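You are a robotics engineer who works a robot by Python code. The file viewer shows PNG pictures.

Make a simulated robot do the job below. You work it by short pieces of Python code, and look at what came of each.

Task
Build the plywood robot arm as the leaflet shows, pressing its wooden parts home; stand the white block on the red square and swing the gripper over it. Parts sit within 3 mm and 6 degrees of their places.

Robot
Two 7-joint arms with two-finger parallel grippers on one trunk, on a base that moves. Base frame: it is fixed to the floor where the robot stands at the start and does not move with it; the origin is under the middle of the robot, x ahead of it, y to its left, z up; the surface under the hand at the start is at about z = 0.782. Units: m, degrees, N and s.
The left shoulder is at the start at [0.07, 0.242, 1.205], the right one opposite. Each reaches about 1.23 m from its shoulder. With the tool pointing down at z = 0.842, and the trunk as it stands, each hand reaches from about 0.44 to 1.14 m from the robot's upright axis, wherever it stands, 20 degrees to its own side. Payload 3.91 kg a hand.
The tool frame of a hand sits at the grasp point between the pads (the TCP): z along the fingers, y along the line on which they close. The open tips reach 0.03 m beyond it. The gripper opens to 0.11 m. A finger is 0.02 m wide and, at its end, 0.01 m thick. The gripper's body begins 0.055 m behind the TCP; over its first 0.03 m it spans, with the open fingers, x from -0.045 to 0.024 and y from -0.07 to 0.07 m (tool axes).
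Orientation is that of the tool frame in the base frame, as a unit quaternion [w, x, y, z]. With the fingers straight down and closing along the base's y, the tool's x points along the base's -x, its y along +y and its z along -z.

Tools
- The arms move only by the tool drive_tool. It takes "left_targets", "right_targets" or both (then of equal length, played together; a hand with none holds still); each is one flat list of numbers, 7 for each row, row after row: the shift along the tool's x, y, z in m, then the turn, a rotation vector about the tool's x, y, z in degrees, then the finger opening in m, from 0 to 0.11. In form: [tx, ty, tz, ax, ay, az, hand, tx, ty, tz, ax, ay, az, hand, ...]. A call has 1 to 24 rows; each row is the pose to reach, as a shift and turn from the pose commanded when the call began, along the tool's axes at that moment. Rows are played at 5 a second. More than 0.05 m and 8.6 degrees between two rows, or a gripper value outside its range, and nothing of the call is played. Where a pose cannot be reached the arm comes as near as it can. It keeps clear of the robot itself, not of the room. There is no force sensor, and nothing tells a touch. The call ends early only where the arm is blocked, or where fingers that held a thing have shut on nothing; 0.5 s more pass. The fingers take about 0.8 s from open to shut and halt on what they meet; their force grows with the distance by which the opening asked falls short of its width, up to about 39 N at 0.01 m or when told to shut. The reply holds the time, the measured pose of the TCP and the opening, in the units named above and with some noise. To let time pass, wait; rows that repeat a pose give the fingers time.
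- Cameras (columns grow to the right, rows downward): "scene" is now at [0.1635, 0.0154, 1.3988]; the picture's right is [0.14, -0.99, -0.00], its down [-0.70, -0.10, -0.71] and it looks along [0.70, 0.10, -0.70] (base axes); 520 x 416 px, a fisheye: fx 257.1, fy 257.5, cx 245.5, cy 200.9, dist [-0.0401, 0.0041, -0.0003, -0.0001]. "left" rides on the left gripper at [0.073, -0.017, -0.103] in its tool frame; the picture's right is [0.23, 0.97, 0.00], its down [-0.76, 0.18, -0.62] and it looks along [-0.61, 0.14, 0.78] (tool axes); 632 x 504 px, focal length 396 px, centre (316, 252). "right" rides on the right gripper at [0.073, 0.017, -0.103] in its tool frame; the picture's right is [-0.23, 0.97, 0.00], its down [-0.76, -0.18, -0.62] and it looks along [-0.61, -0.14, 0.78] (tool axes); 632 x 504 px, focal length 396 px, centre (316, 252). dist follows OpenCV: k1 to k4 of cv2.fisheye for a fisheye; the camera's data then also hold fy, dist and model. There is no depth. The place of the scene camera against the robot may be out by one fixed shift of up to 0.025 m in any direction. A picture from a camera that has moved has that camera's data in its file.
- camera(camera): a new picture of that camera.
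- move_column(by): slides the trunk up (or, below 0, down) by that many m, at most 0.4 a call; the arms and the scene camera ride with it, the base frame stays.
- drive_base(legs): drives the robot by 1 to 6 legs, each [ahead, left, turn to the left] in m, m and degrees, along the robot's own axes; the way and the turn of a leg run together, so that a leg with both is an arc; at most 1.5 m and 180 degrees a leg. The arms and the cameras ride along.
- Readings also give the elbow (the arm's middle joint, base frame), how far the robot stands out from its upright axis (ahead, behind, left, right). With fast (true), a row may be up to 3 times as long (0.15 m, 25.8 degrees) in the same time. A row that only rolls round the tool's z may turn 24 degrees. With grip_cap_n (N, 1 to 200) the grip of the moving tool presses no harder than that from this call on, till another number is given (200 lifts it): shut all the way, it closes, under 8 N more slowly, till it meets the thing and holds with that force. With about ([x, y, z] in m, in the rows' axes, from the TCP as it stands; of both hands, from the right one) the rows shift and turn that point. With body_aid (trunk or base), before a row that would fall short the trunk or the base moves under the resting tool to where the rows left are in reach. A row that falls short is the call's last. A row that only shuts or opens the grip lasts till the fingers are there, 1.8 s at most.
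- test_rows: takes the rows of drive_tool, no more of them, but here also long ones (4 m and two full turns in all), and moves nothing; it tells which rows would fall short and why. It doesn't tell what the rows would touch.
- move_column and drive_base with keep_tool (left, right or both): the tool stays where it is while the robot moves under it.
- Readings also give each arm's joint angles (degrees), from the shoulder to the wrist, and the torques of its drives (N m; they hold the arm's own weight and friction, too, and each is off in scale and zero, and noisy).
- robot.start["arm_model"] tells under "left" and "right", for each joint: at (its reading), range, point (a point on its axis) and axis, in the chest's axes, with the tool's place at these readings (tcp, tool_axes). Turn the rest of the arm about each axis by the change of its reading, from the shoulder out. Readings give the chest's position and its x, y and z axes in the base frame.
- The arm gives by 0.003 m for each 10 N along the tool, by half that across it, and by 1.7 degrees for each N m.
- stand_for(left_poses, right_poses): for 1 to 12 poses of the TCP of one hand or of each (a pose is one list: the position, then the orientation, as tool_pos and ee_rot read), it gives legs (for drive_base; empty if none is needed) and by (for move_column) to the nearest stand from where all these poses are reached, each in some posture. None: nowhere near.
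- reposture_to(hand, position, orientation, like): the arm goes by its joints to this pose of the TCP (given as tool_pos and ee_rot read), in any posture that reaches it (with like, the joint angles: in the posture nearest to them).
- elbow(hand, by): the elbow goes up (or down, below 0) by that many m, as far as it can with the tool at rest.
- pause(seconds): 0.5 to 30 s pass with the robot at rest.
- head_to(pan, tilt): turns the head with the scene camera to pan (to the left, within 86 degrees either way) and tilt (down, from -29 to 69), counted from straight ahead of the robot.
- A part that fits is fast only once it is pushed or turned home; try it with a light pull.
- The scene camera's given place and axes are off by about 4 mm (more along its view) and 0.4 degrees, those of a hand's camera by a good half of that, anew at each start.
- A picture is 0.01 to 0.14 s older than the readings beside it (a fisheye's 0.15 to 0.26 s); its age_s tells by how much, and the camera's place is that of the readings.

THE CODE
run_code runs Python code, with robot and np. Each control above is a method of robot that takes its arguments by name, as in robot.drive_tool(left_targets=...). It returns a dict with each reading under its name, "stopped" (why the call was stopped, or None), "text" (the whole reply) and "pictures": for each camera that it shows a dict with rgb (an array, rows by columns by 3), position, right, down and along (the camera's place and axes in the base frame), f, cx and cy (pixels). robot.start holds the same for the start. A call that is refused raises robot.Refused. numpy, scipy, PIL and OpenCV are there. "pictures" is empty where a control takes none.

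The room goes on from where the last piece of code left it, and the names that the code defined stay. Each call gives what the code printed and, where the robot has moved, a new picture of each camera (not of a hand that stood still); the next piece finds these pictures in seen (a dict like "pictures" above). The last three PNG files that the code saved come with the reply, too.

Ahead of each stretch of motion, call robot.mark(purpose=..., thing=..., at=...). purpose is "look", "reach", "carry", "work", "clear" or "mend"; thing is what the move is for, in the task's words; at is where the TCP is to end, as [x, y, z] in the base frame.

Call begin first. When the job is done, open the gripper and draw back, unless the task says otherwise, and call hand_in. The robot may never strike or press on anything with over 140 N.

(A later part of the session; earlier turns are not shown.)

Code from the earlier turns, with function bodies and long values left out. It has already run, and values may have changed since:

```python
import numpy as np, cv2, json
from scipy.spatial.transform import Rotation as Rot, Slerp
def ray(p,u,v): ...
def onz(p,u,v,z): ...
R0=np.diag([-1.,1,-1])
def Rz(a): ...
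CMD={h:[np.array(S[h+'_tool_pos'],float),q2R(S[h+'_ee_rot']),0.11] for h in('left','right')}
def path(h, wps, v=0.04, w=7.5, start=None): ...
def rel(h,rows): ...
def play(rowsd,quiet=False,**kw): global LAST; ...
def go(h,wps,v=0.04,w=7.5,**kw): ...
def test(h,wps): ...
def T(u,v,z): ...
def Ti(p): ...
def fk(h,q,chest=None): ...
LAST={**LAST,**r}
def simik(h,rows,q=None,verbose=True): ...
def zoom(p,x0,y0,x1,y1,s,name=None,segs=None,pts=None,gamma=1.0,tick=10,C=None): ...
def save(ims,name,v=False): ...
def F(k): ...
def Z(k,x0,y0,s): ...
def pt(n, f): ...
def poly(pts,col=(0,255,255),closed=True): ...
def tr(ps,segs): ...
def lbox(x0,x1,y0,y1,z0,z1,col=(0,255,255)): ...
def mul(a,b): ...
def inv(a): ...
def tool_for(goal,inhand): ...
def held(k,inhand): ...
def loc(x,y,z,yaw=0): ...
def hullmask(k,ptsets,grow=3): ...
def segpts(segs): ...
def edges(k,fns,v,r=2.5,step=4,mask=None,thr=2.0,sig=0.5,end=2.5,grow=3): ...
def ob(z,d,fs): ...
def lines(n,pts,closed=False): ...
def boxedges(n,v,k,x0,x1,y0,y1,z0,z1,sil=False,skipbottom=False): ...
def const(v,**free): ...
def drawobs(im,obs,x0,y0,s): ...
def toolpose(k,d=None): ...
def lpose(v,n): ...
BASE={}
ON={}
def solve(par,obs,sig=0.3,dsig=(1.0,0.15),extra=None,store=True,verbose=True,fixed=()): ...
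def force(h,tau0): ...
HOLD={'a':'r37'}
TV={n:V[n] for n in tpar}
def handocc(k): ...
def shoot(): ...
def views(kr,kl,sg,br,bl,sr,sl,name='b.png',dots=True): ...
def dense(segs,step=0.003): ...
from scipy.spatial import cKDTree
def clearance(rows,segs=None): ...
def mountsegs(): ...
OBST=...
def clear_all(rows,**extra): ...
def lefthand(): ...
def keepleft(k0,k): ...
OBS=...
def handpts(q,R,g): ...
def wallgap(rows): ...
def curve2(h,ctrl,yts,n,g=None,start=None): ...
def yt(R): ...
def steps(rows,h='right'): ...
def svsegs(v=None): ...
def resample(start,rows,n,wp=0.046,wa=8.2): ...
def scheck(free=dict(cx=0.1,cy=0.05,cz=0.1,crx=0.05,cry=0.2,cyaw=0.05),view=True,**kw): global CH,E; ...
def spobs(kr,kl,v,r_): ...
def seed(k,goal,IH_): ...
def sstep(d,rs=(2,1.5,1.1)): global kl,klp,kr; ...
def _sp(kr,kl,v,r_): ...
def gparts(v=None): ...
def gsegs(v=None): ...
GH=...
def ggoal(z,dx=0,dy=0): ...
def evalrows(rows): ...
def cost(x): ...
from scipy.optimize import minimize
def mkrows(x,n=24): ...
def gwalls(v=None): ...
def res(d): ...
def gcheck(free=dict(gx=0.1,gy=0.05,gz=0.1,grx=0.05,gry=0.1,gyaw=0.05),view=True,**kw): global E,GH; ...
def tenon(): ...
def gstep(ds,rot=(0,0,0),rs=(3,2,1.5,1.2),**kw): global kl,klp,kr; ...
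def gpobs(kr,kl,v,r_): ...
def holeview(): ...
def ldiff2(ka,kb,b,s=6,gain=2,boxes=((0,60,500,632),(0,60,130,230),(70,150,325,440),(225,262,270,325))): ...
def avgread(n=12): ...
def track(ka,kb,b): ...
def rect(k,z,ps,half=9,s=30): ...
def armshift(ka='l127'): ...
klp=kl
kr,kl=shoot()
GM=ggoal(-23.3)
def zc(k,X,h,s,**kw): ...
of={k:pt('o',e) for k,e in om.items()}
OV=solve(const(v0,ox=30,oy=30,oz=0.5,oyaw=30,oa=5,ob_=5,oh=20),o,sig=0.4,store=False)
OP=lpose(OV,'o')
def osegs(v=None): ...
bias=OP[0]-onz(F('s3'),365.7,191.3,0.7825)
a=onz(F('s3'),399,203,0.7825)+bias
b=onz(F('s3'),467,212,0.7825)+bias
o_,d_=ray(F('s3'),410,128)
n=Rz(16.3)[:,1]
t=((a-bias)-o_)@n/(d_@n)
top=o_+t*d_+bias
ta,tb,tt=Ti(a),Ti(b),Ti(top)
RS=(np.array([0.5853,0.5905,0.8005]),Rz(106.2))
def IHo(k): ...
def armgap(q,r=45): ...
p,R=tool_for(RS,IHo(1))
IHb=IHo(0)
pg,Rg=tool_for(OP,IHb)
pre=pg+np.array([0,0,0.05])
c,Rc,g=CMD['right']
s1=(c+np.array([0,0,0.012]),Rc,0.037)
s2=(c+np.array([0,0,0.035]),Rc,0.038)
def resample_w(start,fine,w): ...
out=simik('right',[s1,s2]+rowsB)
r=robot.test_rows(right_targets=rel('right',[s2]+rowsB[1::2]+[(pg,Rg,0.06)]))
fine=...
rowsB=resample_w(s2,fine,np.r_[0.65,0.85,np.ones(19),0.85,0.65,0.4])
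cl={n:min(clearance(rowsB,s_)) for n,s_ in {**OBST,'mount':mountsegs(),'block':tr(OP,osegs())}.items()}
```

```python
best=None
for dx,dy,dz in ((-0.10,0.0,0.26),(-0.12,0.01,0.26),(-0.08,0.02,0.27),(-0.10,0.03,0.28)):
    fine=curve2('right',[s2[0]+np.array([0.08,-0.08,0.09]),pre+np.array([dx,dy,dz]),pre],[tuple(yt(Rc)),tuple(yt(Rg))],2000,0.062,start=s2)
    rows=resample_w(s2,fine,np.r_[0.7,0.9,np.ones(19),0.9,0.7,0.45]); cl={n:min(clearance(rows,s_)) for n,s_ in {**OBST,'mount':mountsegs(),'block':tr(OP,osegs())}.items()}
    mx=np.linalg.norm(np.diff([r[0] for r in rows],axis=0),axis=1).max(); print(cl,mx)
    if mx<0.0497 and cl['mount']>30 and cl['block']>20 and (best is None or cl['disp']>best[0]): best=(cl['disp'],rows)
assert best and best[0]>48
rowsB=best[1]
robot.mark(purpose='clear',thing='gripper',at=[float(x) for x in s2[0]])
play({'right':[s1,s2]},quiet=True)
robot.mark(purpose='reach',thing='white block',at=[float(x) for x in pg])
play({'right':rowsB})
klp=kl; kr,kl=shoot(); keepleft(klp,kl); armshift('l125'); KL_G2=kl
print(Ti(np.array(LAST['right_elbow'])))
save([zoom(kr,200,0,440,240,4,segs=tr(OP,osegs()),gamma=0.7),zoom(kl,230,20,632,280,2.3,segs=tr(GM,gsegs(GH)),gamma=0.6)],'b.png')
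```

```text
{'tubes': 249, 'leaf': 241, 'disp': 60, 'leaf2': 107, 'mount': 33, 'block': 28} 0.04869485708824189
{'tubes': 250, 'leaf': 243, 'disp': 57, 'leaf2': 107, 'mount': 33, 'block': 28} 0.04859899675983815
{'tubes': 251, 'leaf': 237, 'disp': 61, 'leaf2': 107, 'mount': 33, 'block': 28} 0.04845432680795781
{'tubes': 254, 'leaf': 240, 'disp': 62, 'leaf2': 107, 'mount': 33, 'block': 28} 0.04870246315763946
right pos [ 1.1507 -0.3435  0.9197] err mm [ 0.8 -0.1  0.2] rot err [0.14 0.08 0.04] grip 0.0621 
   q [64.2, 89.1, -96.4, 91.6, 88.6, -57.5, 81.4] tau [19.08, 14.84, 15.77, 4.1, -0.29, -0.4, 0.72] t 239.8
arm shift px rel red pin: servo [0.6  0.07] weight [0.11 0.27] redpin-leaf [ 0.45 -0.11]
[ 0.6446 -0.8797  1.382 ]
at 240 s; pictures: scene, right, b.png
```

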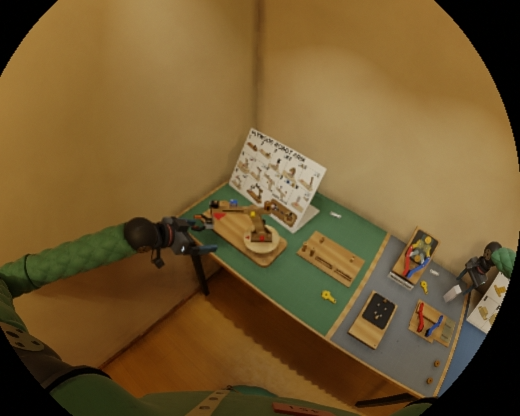

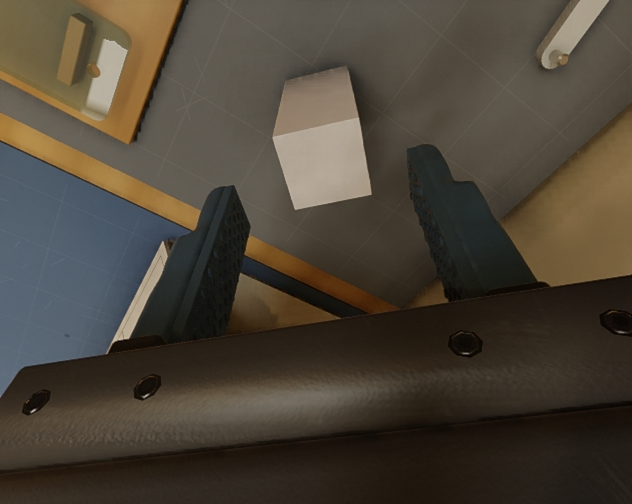

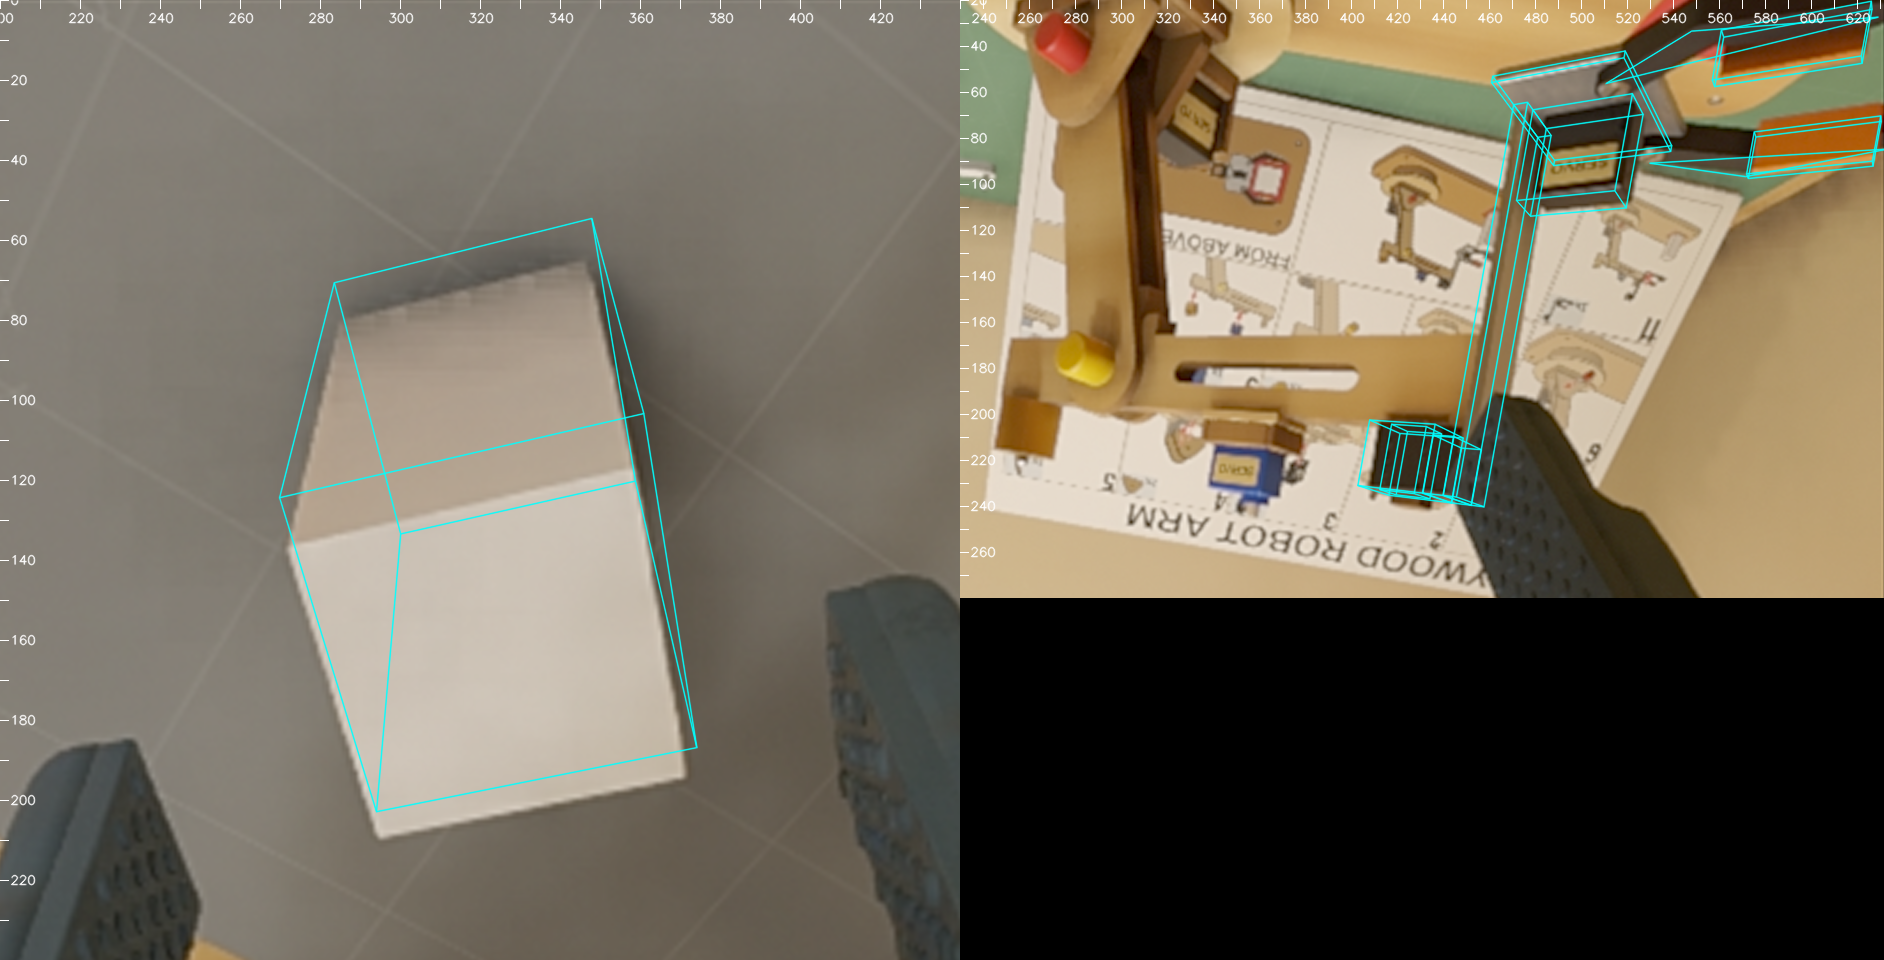

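```python
HOLD.clear()
o=ob(Z(kr,200,0,4),dict(tmm=(286,548),tmp=(635,468),tpm=(380,840),tpp=(686,777),bmm=(340,322),bmp=(587,260)),of)
OV=solve(const(OV,ox=30,oy=30,oz=1,oyaw=30,oa=5,ob_=5,oh=20),o,sig=0.4,fixed=(kr,))
def ofns(v,k,**kw): return boxedges('o',v,k,'-oa','oa','-ob_','ob_',0,'oh',**kw)
oe=edges(kr,ofns(OV,kr),dict(OV),r=1.5,step=4,thr=6,sig=0.35)
OV=solve(const(OV,ox=30,oy=30,oz=1,oyaw=30,oa=5,ob_=5,oh=20),o+oe,sig=0.4,fixed=(kr,)); KO0=kr; OO0=o+oe
OP=lpose(OV,'o'); IHb=IHo(0); pg,Rg=tool_for(OP,IHb); print(pg,yt(Rg))
robot.mark(purpose='reach',thing='white block',at=[float(x) for x in pg])
go('right',[(pg,Rg,0.052)],v=0.018)
kr,kl=shoot(); v=OV
for r_ in (7,3,1.5):
    oe=edges(kr,ofns(v,kr),dict(v),r=r_,step=4,thr=6,sig=0.35); v=solve(const(v,ox=5,oy=5,oz=3,oyaw=2),oe,fixed=(kr,),verbose=r_<2)
KO1=kr; OO1=oe
tp,tR=toolpose(kr); E=mul(inv(mul((tp,tR@R0),IHb)),lpose(v,'o')); print('block rel wanted',np.round(E[0]*1000,2),np.round(Rot.from_matrix(E[1]).as_rotvec(degrees=True),2))
save([drawobs(zoom(kr,200,40,440,290,4,segs=tr(lpose(v,'o'),osegs()),gamma=0.7),oe,200,40,4)],'b.png')
```

```text
ox=1153.32±0.31, oy=-346.52±0.25, oz=782.50±1.00, oyaw=-27.83±0.19, oa=17.88±0.15, ob_=17.85±0.12, oh=81.90±0.59 | n 6 rms px 0.19
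ox=1153.18±0.26, oy=-346.52±0.21, oz=782.50±1.00, oyaw=-27.98±0.08, oa=17.87±0.08, ob_=17.85±0.08, oh=81.87±0.38 | n 126 rms px 0.15
[ 1.1532 -0.3465  0.8694] [-27.9818  -0.       0.    ]
right pos [ 1.1525 -0.3489  0.8692] err mm [-0.7 -2.4 -0.2] rot err [-0.14 -0.08 -0.15] grip 0.0521 
   q [60.7, 86.4, -97.8, 88.2, 88.8, -52.8, 81.0] tau [19.25, 18.02, 14.35, 3.65, -0.37, -0.32, 0.62] t 240.8
ox=1152.40±0.03, oy=-345.72±0.03, oz=781.77±0.06, oyaw=-28.04±0.07 | n 160 rms px 0.26
block rel wanted [-0.8   4.46 -0.25] [0.08 0.06 0.1 ]
at 241 s; pictures: scene, right, b.png
```

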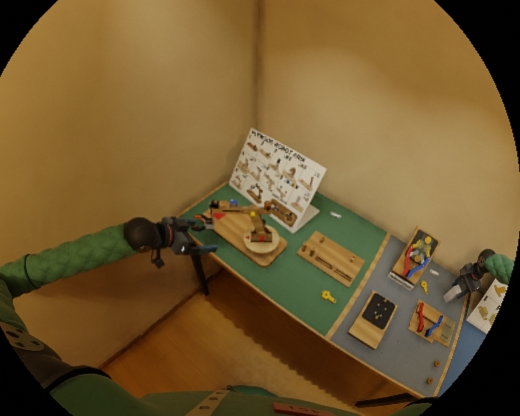

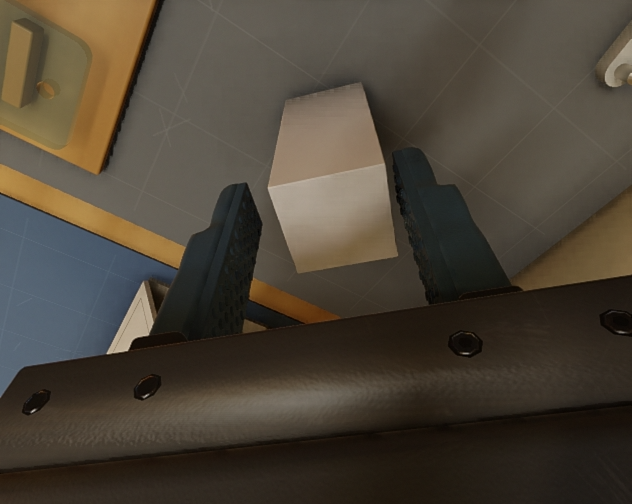

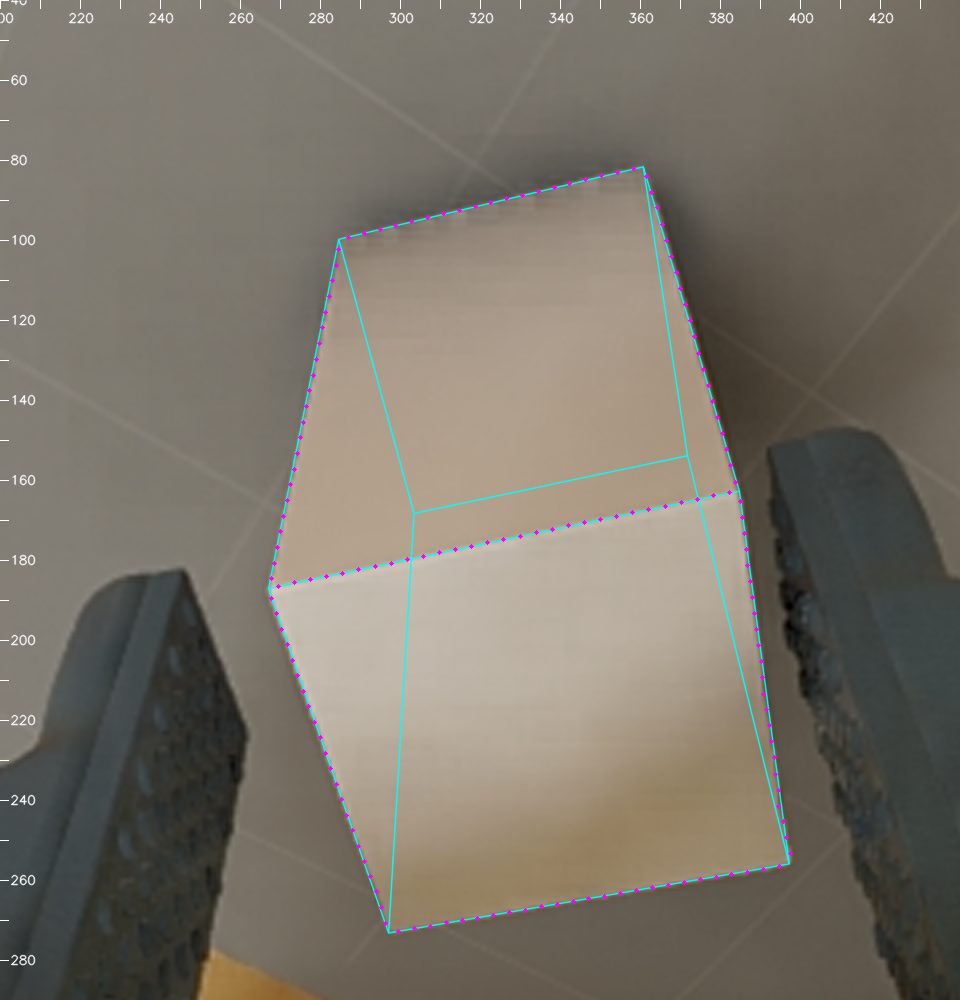

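```python
c,Rc,g=CMD['right']; d=OP[1]@np.array([-0.5,3.2,0])/1000
play({'right':[(c+d,Rc,0.046),(c+d,Rc,0.0)]},grip_cap_n=20)
kr,kl=shoot(); KO2=kr
HOLD.clear(); HOLD['o']=kr
OH=dict(OV,ox=0.0,oy=0.0,oz=IHb[0][2]*1000,oyaw=0.0,orx=0.0,ory=0.0)
def ofit(k,v,rs=(4,2,1.3)):
    HOLD.clear(); HOLD['o']=k
    for r_ in rs:
        oe=edges(k,ofns(v,k),dict(v),r=r_,step=4,thr=6,sig=0.35,grow=2); v=solve(const(v,ox=3,oy=1,oz=3,oyaw=1,orx=0.5,ory=1),oe,fixed=(k,),verbose=r_==rs[-1])
    return v,oe
OH,oe=ofit(kr,OH); IH=lpose(OH,'o')
save([drawobs(zoom(kr,200,40,440,290,4,segs=tr(held(kr,IH),osegs()),gamma=0.7),oe,200,40,4)],'b.png')
# plan the carry
c,Rc,g=CMD['right']; RS=(np.array([0.5853,0.5905,0.8005]),Rz(16.2))
pp,Rp=tool_for(RS,IH); ph=pp+np.array([0,0,0.11])
s0=(c+np.array([0,0,0.02]),Rc,0.0)
XO=dense(tr(loc(0,0,0),osegs()))[::3]
TREES={n:cKDTree(dense(s_)) for n,s_ in {**OBST,'mount':mountsegs()}.items()}
def evalo(rows):
    A=[]
    for p,R,g in rows:
        ps=mul((p,R@R0),IH); X=np.r_[ps[0]+XO@ps[1].T,handpts(p,R,0.036)[::7]]
        A.append([TREES[n].query(X)[0].min() for n in ('disp','leaf','mount','leaf2')])
    return np.array(A)*1000
pl=pp+np.array([0,0,0.02])
def mko(x,n=40): return curve2('right',[s0[0]+x[:3],x[3:6],pl+x[6:9],pl],[tuple(yt(Rc)),tuple(yt(Rp))],n,0.0,start=s0)
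def costo(x):
    rows=mko(x); A=evalo(rows); Pp=np.array([s0[0]]+[r[0] for r in rows]); Lg=np.linalg.norm(np.diff(Pp,axis=0),axis=1).sum()
    vmax=max(Ti(p)[1] for p in Pp)
    return Lg*1000+0.5*np.sum(np.maximum(0,55-A)**2)+1e5*max(0,vmax-0.403)+3000*(x[0]**2+x[1]**2+x[6]**2+x[7]**2)
x0=np.array([-0.1,0,0.25,0.75,0.1,1.2,0,0,0.4])
r=minimize(costo,x0,method='Nelder-Mead',options=dict(maxfev=500,initial_simplex=np.vstack([x0,x0+np.eye(9)*0.05]))); print(r.x,r.fun); XOc=r.x
print(np.round(evalo(mko(XOc)).T).astype(int)); print([np.round(Ti(r_[0]),2).tolist() for r_ in mko(XOc,20)])
```

```text
right pos [ 1.1544 -0.344   0.8685] err mm [ 0.2 -0.5 -0.9] rot err [-0.08  0.14 -0.04] grip 0.0356 
   q [60.7, 86.0, -97.6, 87.8, 89.2, -53.1, 80.7] tau [20.94, 17.14, 14.46, 3.29, -0.17, -0.38, 0.63] t 241.9
ox=0.09±0.05, oy=0.47±0.07, oz=-86.63±0.09, oyaw=-0.11±0.11, orx=0.30±0.07, ory=-0.25±0.03 | n 100 rms px 0.13
[-0.0189  0.0123  0.3326  0.8485 -0.0876  1.1505  0.0244  0.0037  0.4404] 1391.221152718649
[[ 107  118  132  136  128  117  101   83   66   55   55   64   75   91   99  105  121  139  164  194  227  262  298  335  372  409  446  482  517  551  583
   613  640  660  678  693  705  712  716  717]
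 [ 647  643  638  631  623  614  603  590  576  561  545  528  507  481  453  425  396  368  339  309  280  253  229  210  196  190  191  194  197  198  197
   195  192  187  181  172  162  150  136  121]
 [ 733  729  723  715  706  694  680  665  647  628  607  585  562  537  512  485  450  414  376  338  300  261  223  186  150  117   90   72   61   55   62
    64   66   76   89   97   96   88   88   91]
 [ 115  125  133  146  162  180  201  225  250  278  307  337  370  403  438  474  512  550  589  628  668  709  749  790  830  868  906  942  977 1010 1041
  1070 1097 1121 1141 1157 1169 1177 1181 1179]]
[[1.01, -0.65, 0.95], [1.0, -0.63, 1.0], [0.98, -0.6, 1.04], [0.96, -0.57, 1.08], [0.95, -0.52, 1.11], [0.92, -0.47, 1.13], [0.9, -0.41, 1.15], [0.88, -0.34, 1.17], [0.86, -0.27, 1.18], [0.84, -0.2, 1.19], [0.82, -0.12, 1.19], [0.81, -0.04, 1.19], [0.79, 0.04, 1.19], [0.78, 0.12, 1.18], [0.76, 0.2, 1.16], [0.75, 0.26, 1.13], [0.75, 0.32, 1.1], [0.74, 0.36, 1.05], [0.73, 0.39, 0.99], [0.73, 0.4, 0.91]]
at 242 s; pictures: scene, right, b.png
```

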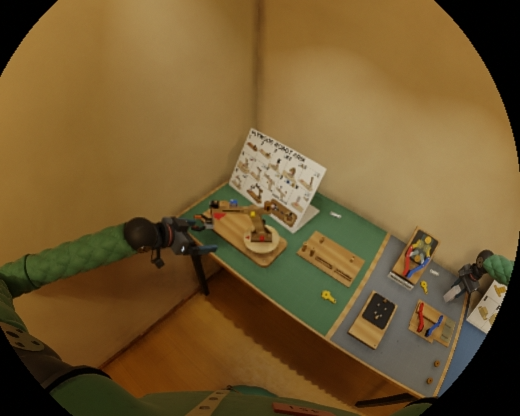

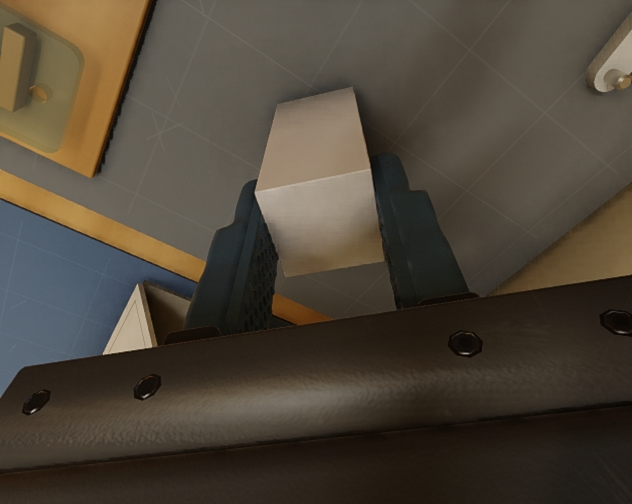

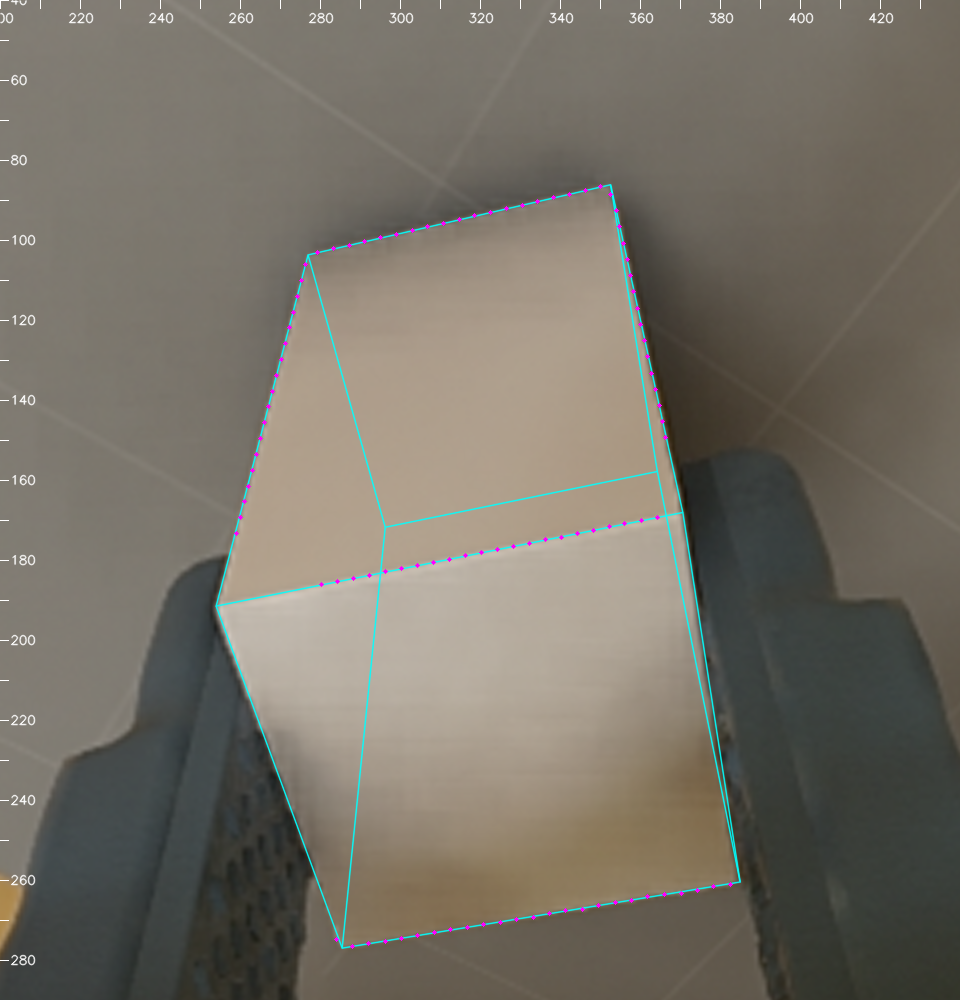

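```python
fine=mko(XOc,3000)
rowsC=[s0]+resample_w(s0,fine,np.r_[0.75,np.ones(22),0.9,0.95,0.95,0.9,0.8,0.6,0.35]); steps(rowsC); print(len(rowsC),Ti(rowsC[23][0]))
out=simik('right',rowsC+[(pp,Rp,0)]); print([armgap(o[0]) for o in out],[round(o[0][5]) for o in out])
r=robot.test_rows(right_targets=rel('right',rowsC[::2]+[(pp,Rp,0.0)])); print(r['text'])
print(clearance(rowsC,lefthand()))
```

```text
mm [20, 37, 49, 49, 49, 49, 49, 49, 49, 49, 49, 49, 49, 50, 49, 49, 50, 49, 50, 49, 49, 49, 49, 49, 44, 47, 47, 44, 39, 30, 17] deg [0.0, 1.3, 1.9, 2.1, 2.1, 2.1, 1.9, 1.8, 1.7, 1.6, 1.5, 1.4, 1.4, 1.4, 1.3, 1.3, 1.3, 1.3, 1.3, 1.4, 1.4, 1.4, 1.5, 1.6, 1.4, 1.6, 1.6, 1.4, 1.2, 0.8, 0.4]
31 [0.7526 0.2753 1.1257]
right end q [ 69. -10. -91.  39.  75. -76.  85.] elbow(T) [ 0.6423 -0.0782  1.2169] max elbow v -0.07819885081581196 min elbow z 1.2169495486274762 max err 2.1310359122510146e-05
[799, 797, 789, 774, 750, 721, 687, 651, 613, 576, 538, 501, 464, 429, 395, 364, 334, 308, 285, 266, 250, 238, 229, 208, 190, 172, 154, 130, 110, 86, 72, 56] [-55, -59, -64, -68, -72, -76, -79, -82, -84, -87, -88, -90, -92, -93, -94, -94, -95, -95, -95, -95, -94, -93, -92, -91, -89, -87, -85, -82, -80, -78, -77, -76]
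every row is in reach
[846, 841, 830, 811, 784, 752, 717, 680, 641, 603, 565, 528, 493, 459, 427, 398, 371, 347, 320, 297, 277, 258, 239, 227, 215, 196, 180, 169, 163, 161, 161]
at 242 s; pictures: scene
```

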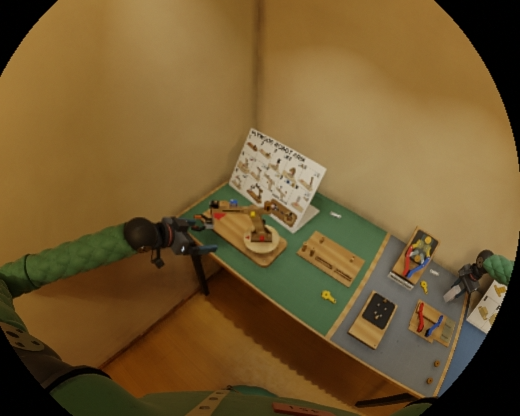

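```python
rowsC=[s0]+resample_w(s0,fine,np.r_[0.75,np.ones(22),0.95,1,0.95,0.9,0.8,0.6,0.35])
mx=np.linalg.norm(np.diff([r_[0] for r_ in rowsC],axis=0),axis=1).max(); print(mx); assert mx<0.0499
robot.mark(purpose='carry',thing='white block',at=[float(x) for x in pp])
play({'right':rowsC[:24]})
out=simik('right',rowsC[24:]+[(pp,Rp,0)]); gaps=[armgap(o[0]) for o in out]; print(gaps)
if min(gaps)>=40:
    play({'right':rowsC[24:]})
    print('forearm gap',armgap(np.array(LAST['right_joint angles'])))
klp=kl; kr,kl=shoot(); keepleft('l125',kl)
redsq=tr(RS,poly([(27.7,27.7,0),(27.7,-27.7,0),(-27.7,-27.7,0),(-27.7,27.7,0),(27.7,27.7,0)]))
views(kr,kl,tr(held(kr,IH),osegs())+redsq,(200,20,440,290),(440,0,632,220),3.5,4.3,dots=False)
```

```text
0.04936128495337035
right pos [0.647  0.4718 1.1273] err mm [ 0.4 -0.3 -0.3] rot err [ 0.15 -0.06 -0.02] grip 0.0353 
   q [81.6, 14.1, -86.3, 80.5, 81.5, -89.9, 108.8] tau [57.65, -7.79, 17.97, 6.72, -0.21, -0.52, 0.58] t 248.1
right end q [ 70.  -8. -92.  42.  76. -76.  87.] elbow(T) [ 0.6574 -0.0811  1.2202] max elbow v -0.08112750463288196 min elbow z 1.2202231385348716 max err 1.7569766848490382e-05
[193, 173, 155, 130, 110, 90, 76, 61]
right pos [0.5863 0.5903 0.9074] err mm [ 0.7 -0.3  0.3] rot err [-0.09 -0.22 -0.1 ] grip 0.0353 
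   q [70.9, -6.9, -92.2, 44.6, 76.1, -76.7, 87.7] tau [59.22, -11.8, 11.52, 7.87, -0.24, -0.4, 0.63] t 249.9
forearm gap 76
at 250 s; pictures: scene, right, b.png
```

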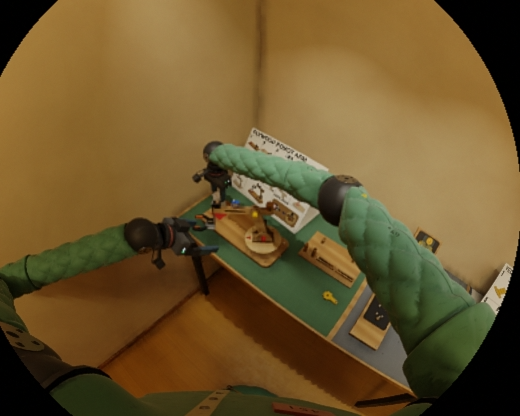

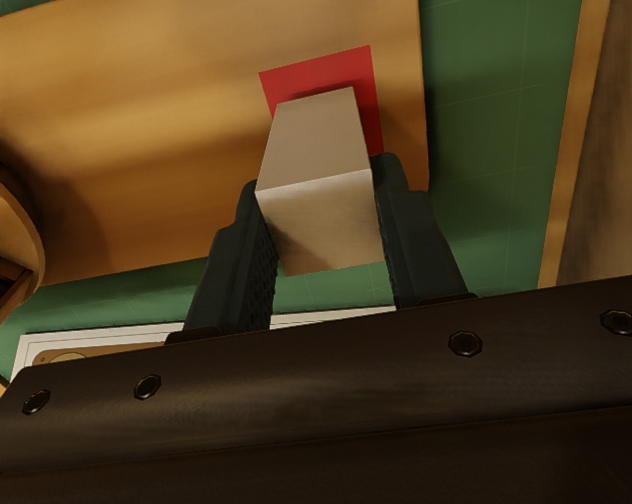

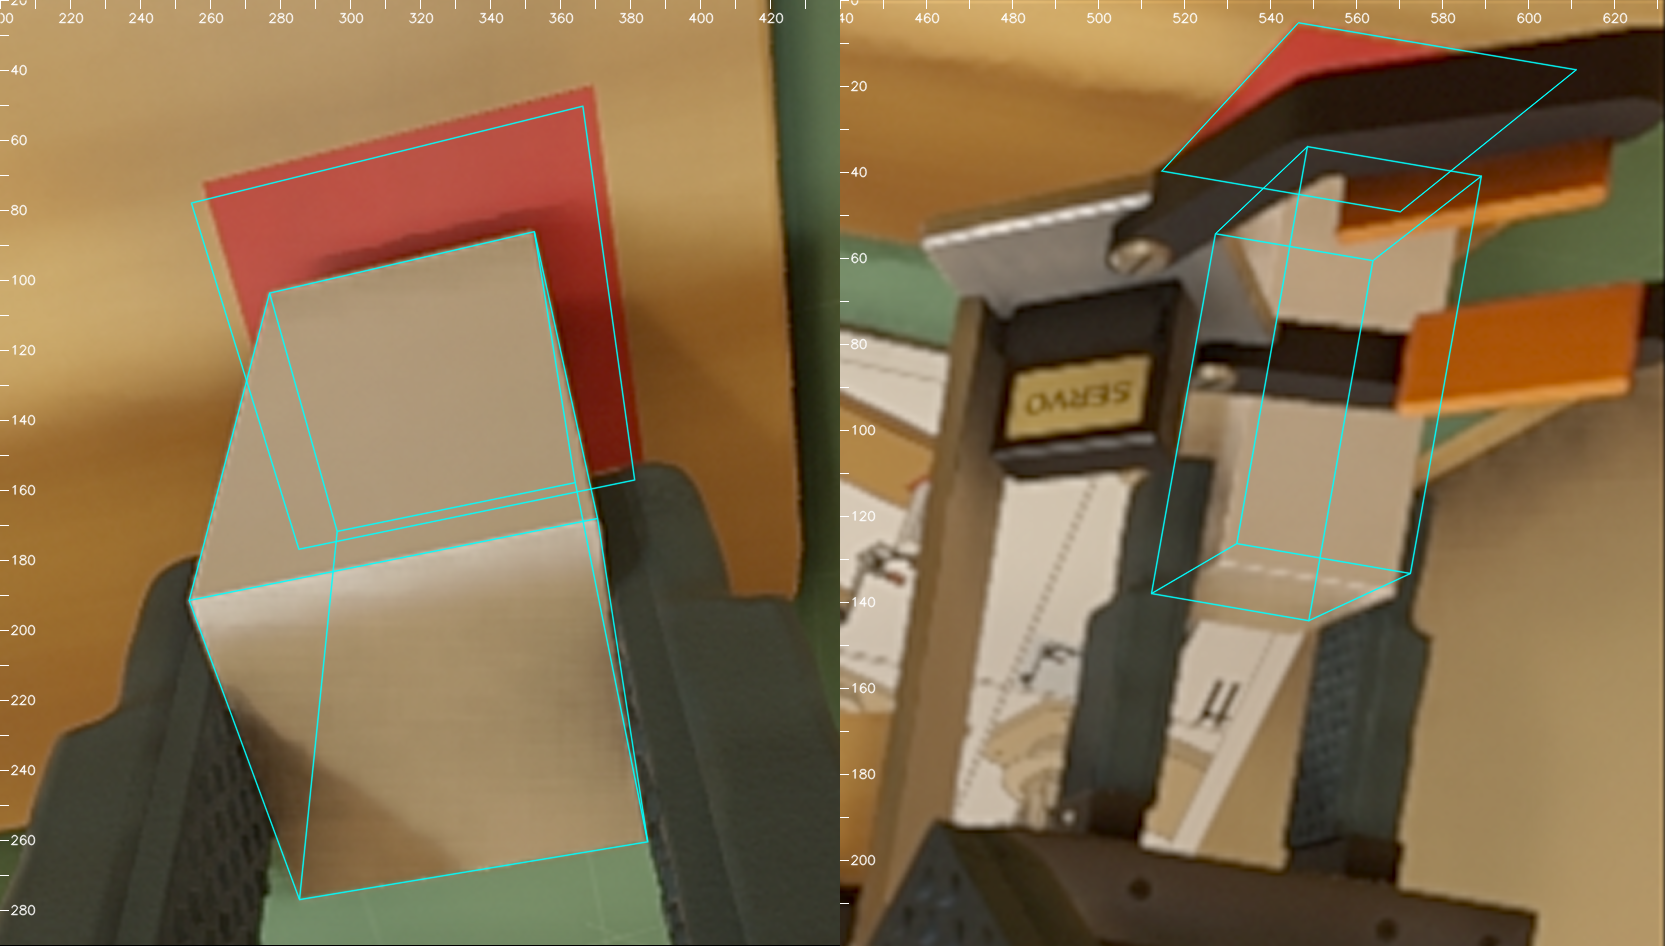

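```python
print('e' in BASE,'e' in ON)
RV=dict(ex=585.3,ey=590.5,ez=800.5,eyaw=16.2,es=27.7)
RF=lines('e',['(-es,-es,0)','(-es,es,0)','(es,es,0)','(es,-es,0)'],True)
def ocheck(seedpts=None,rs=(3,2,1.3)):
    global E,OBS,RV1
    HOLD.clear(); HOLD['o']=kr; v={**OH,**RV}
    if seedpts: solve(const(v),seedpts,dsig=(3,0.2),sig=0.5,fixed=(kl,),verbose=False)
    for r_ in rs:
        v={**OH,**RV}
        bm=hullmask(kr,[segpts(tr(held(kr,IH),osegs()))],3)
        gm_=hullmask(kl,[segpts(tr(GM,s_)) for s_ in gparts(GH)]+[segpts(tr(GM,lbox(40,98,s_*20,s_*40,-111,-95))) for s_ in (-1,1)],3)
        hm=handocc(kr); near=[hm[1],hm[3]] if np.linalg.norm(hm[1].mean(0)-F(kl)['position'])<np.linalg.norm(hm[0].mean(0)-F(kl)['position']) else [hm[0],hm[2]]
        OBS=edges(kr,RF,dict(v),r=r_,step=3,thr=8,sig=0.3,mask=bm,grow=4)+edges(kl,ofns(v,kl),dict(v),r=r_,step=2,thr=6,sig=0.35,mask=gm_|hullmask(kl,near,2))
        RV1=solve(const(v,es=0.25),OBS,dsig=(3,0.2),fixed=(kl,),verbose=r_==rs[-1])
    E=mul(inv(RS),held(kr,IH)); print('block foot rel square centre',np.round(E[0]*1000,2),'rot',np.round(Rot.from_matrix(E[1]).as_rotvec(degrees=True),2))
    views(kr,kl,tr(held(kr,IH),osegs())+redsq,(200,20,440,290),(470,0,632,170),3.5,5.5)
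zr=Z(kr,200,20,3.5); zl=Z(kl,440-840/4.3,0,4.3)
ocheck([(*zr(203,183),pt('e','(-es,-es,0)')),(*zr(595,84),pt('e','(-es,es,0)')),(*zl(1303,634),of['tpp'])])
```

```text
False False
es=27.95±0.03 | n 136 rms px 0.27
   r138 [ 3.12 -0.45  4.28 -0.25  0.41 -0.03]
block foot rel square centre [ 0.7  -1.3  21.75] rot [-0.28  0.3  -0.25]
at 250 s; pictures: b.png
```

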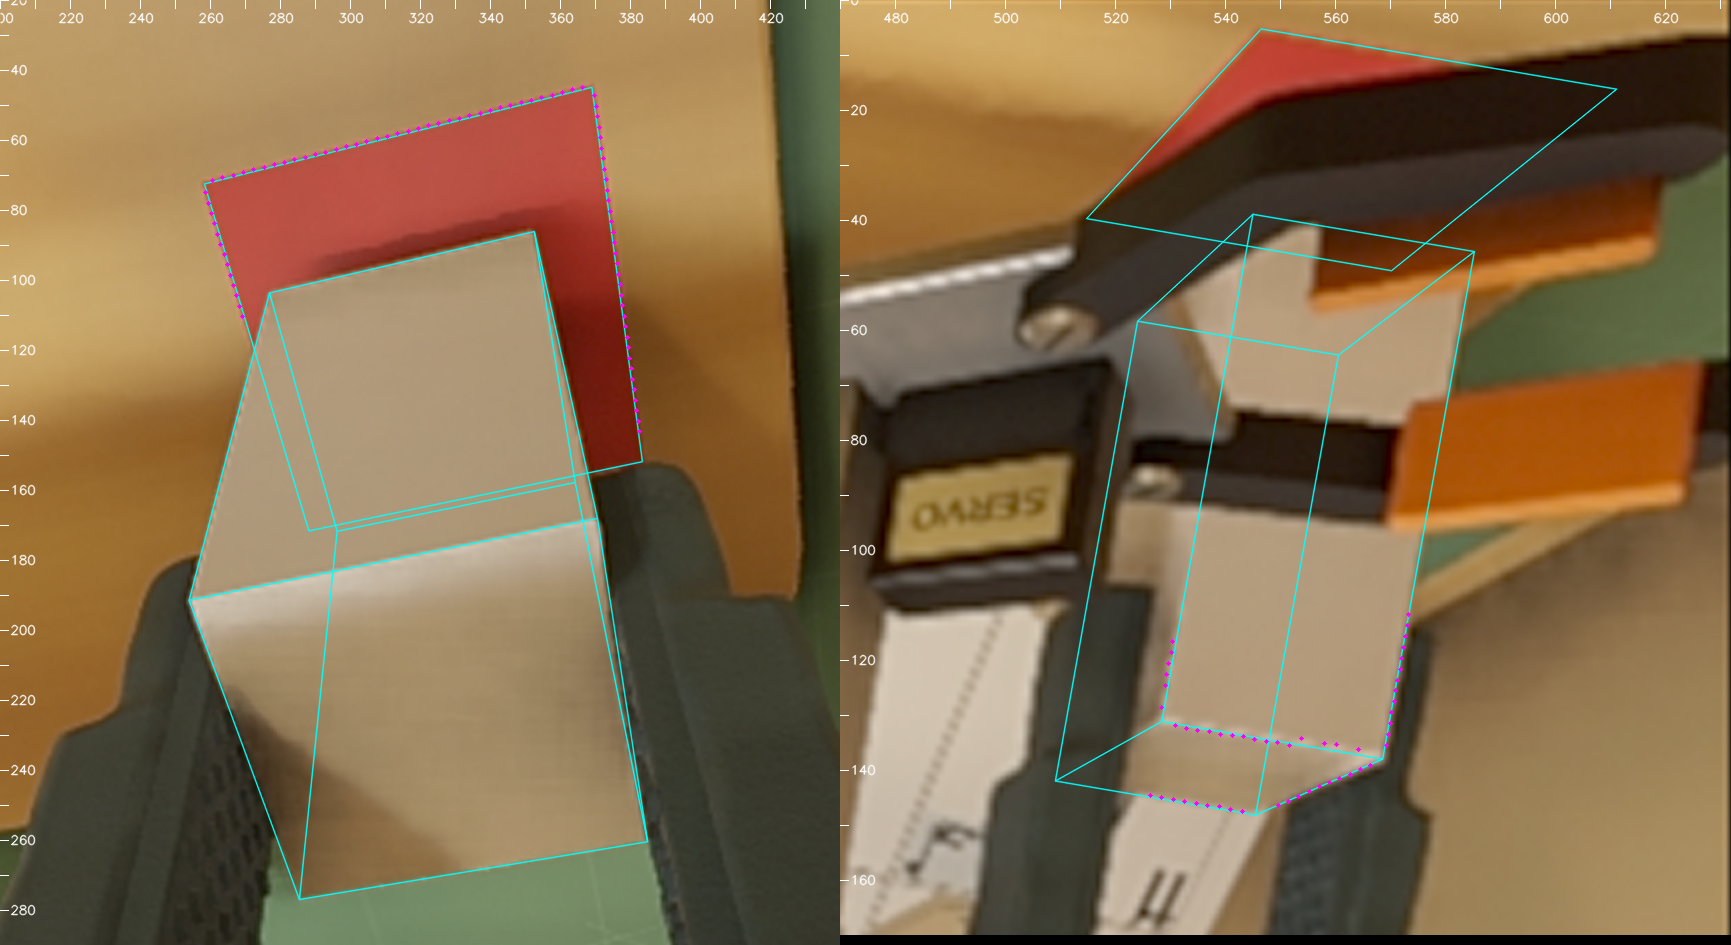

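```python
RV['es']=27.95
def ostep(d,rot=(0,0,0),v=0.008):
    global kr,kl
    Eprev=E; klp=kl; c,Rc,g=CMD['right']; piv=held(kr,IH)[0]+(c-toolpose(kr)[0])
    Ql=Rot.from_rotvec(np.radians(rot)).as_matrix(); Q=RS[1]@Ql@RS[1].T
    go('right',[(piv+Q@(c-piv)+RS[1]@np.array(d)/1000,Q@Rc,None)],v=v)
    kr,kl=shoot(); keepleft('l125',kl)
    seed(kr,mul(RS,(Eprev[0]+np.array(d)/1000,Ql@Eprev[1])),IH); ocheck(rs=(4,2.5,1.3))
TAU0=np.array(LAST['right_joint torques'])
ostep((-0.7,1.3,-19.3),rot=(0.15,-0.15,0.25)); force('right',TAU0); print('forearm gap',armgap(np.array(LAST['right_joint angles'])))
```

```text
right pos [0.5849 0.5922 0.8873] err mm [ 0.5  0.9 -0.5] rot err [ 0.17 -0.05  0.12] grip 0.0353 
   q [69.6, -7.8, -92.0, 42.3, 75.4, -75.1, 86.1] tau [54.39, -13.87, 10.54, 7.07, -0.28, -0.35, 0.5] t 251.0
es=27.90±0.03 | n 110 rms px 0.20
   r139 [ 2.26  0.42  2.03 -0.18  0.14 -0.16]
block foot rel square centre [-0.17  1.82  0.96] rot [0.3  0.1  0.19]
force by hand (turntable axes) [ 0.9 -0.1 -5. ]
forearm gap 61
at 251 s; pictures: scene, right, b.png
```

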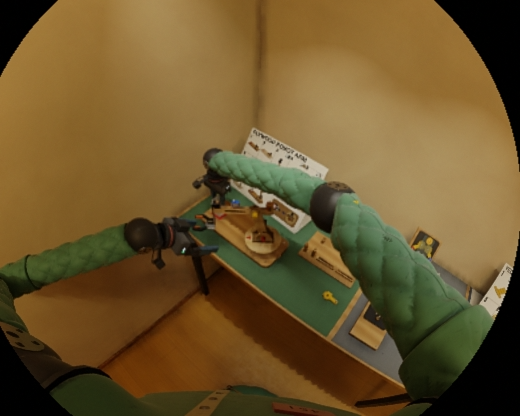

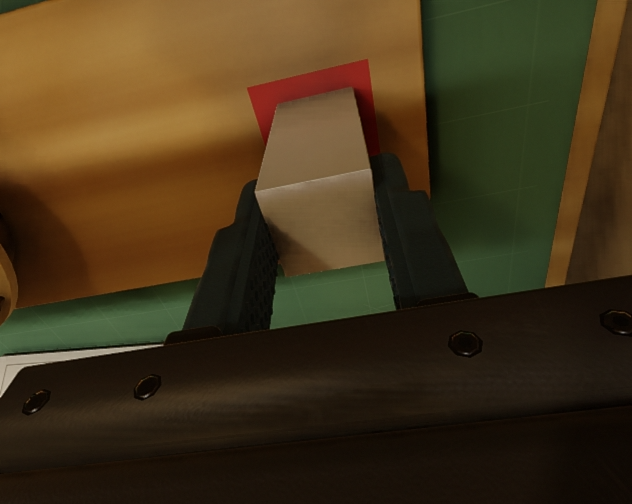

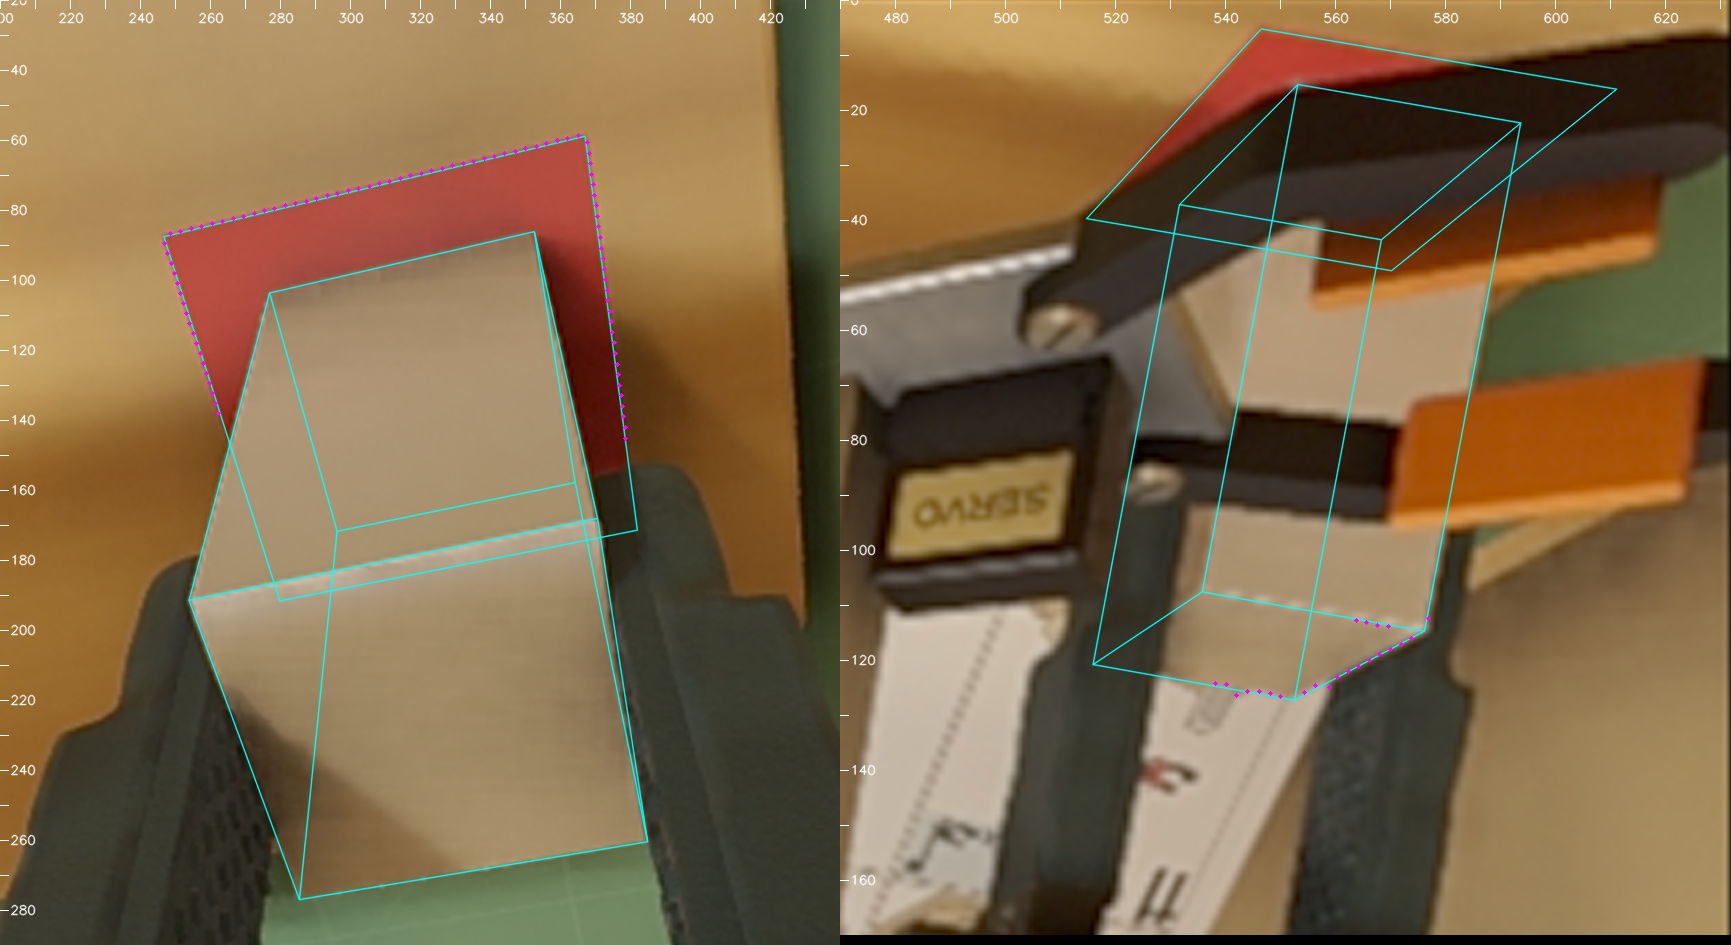

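```python
TAU1=np.array(LAST['right_joint torques'])
Eprev=E; c,Rc,g=CMD['right']
go('right',[(c+RS[1]@np.array(d)/1000,None,None) for d in ((0.1,-1.3,-0.1),(0.1,-1.3,-1.0))],v=0.004)
kr,kl=shoot(); keepleft('l125',kl); seed(kr,mul(RS,(Eprev[0]+np.array((0.1,-1.3,-1.0))/1000,Eprev[1])),IH); ocheck(rs=(4,2.5,1.3)); force('right',TAU0); force('right',TAU1)
```

```text
right pos [0.5847 0.5903 0.8878] err mm [-0.1  0.2  1. ] rot err [0.16 0.07 0.12] grip 0.0353 
   q [69.6, -7.6, -92.0, 42.7, 75.4, -75.1, 86.3] tau [52.79, -10.38, 8.64, 6.5, -0.6, -0.52, 0.81] t 251.6
es=27.93±0.03 | n 107 rms px 0.20
   r140 [ 2.59 -0.6   2.5   0.01  0.16 -0.13]
block foot rel square centre [-0.46  1.11  1.27] rot [0.61 0.08 0.16]
force by hand (turntable axes) [-1.1 -0.7 -8.1]
force by hand (turntable axes) [-2.  -0.7 -3.1]
at 252 s; pictures: scene, b.png
```

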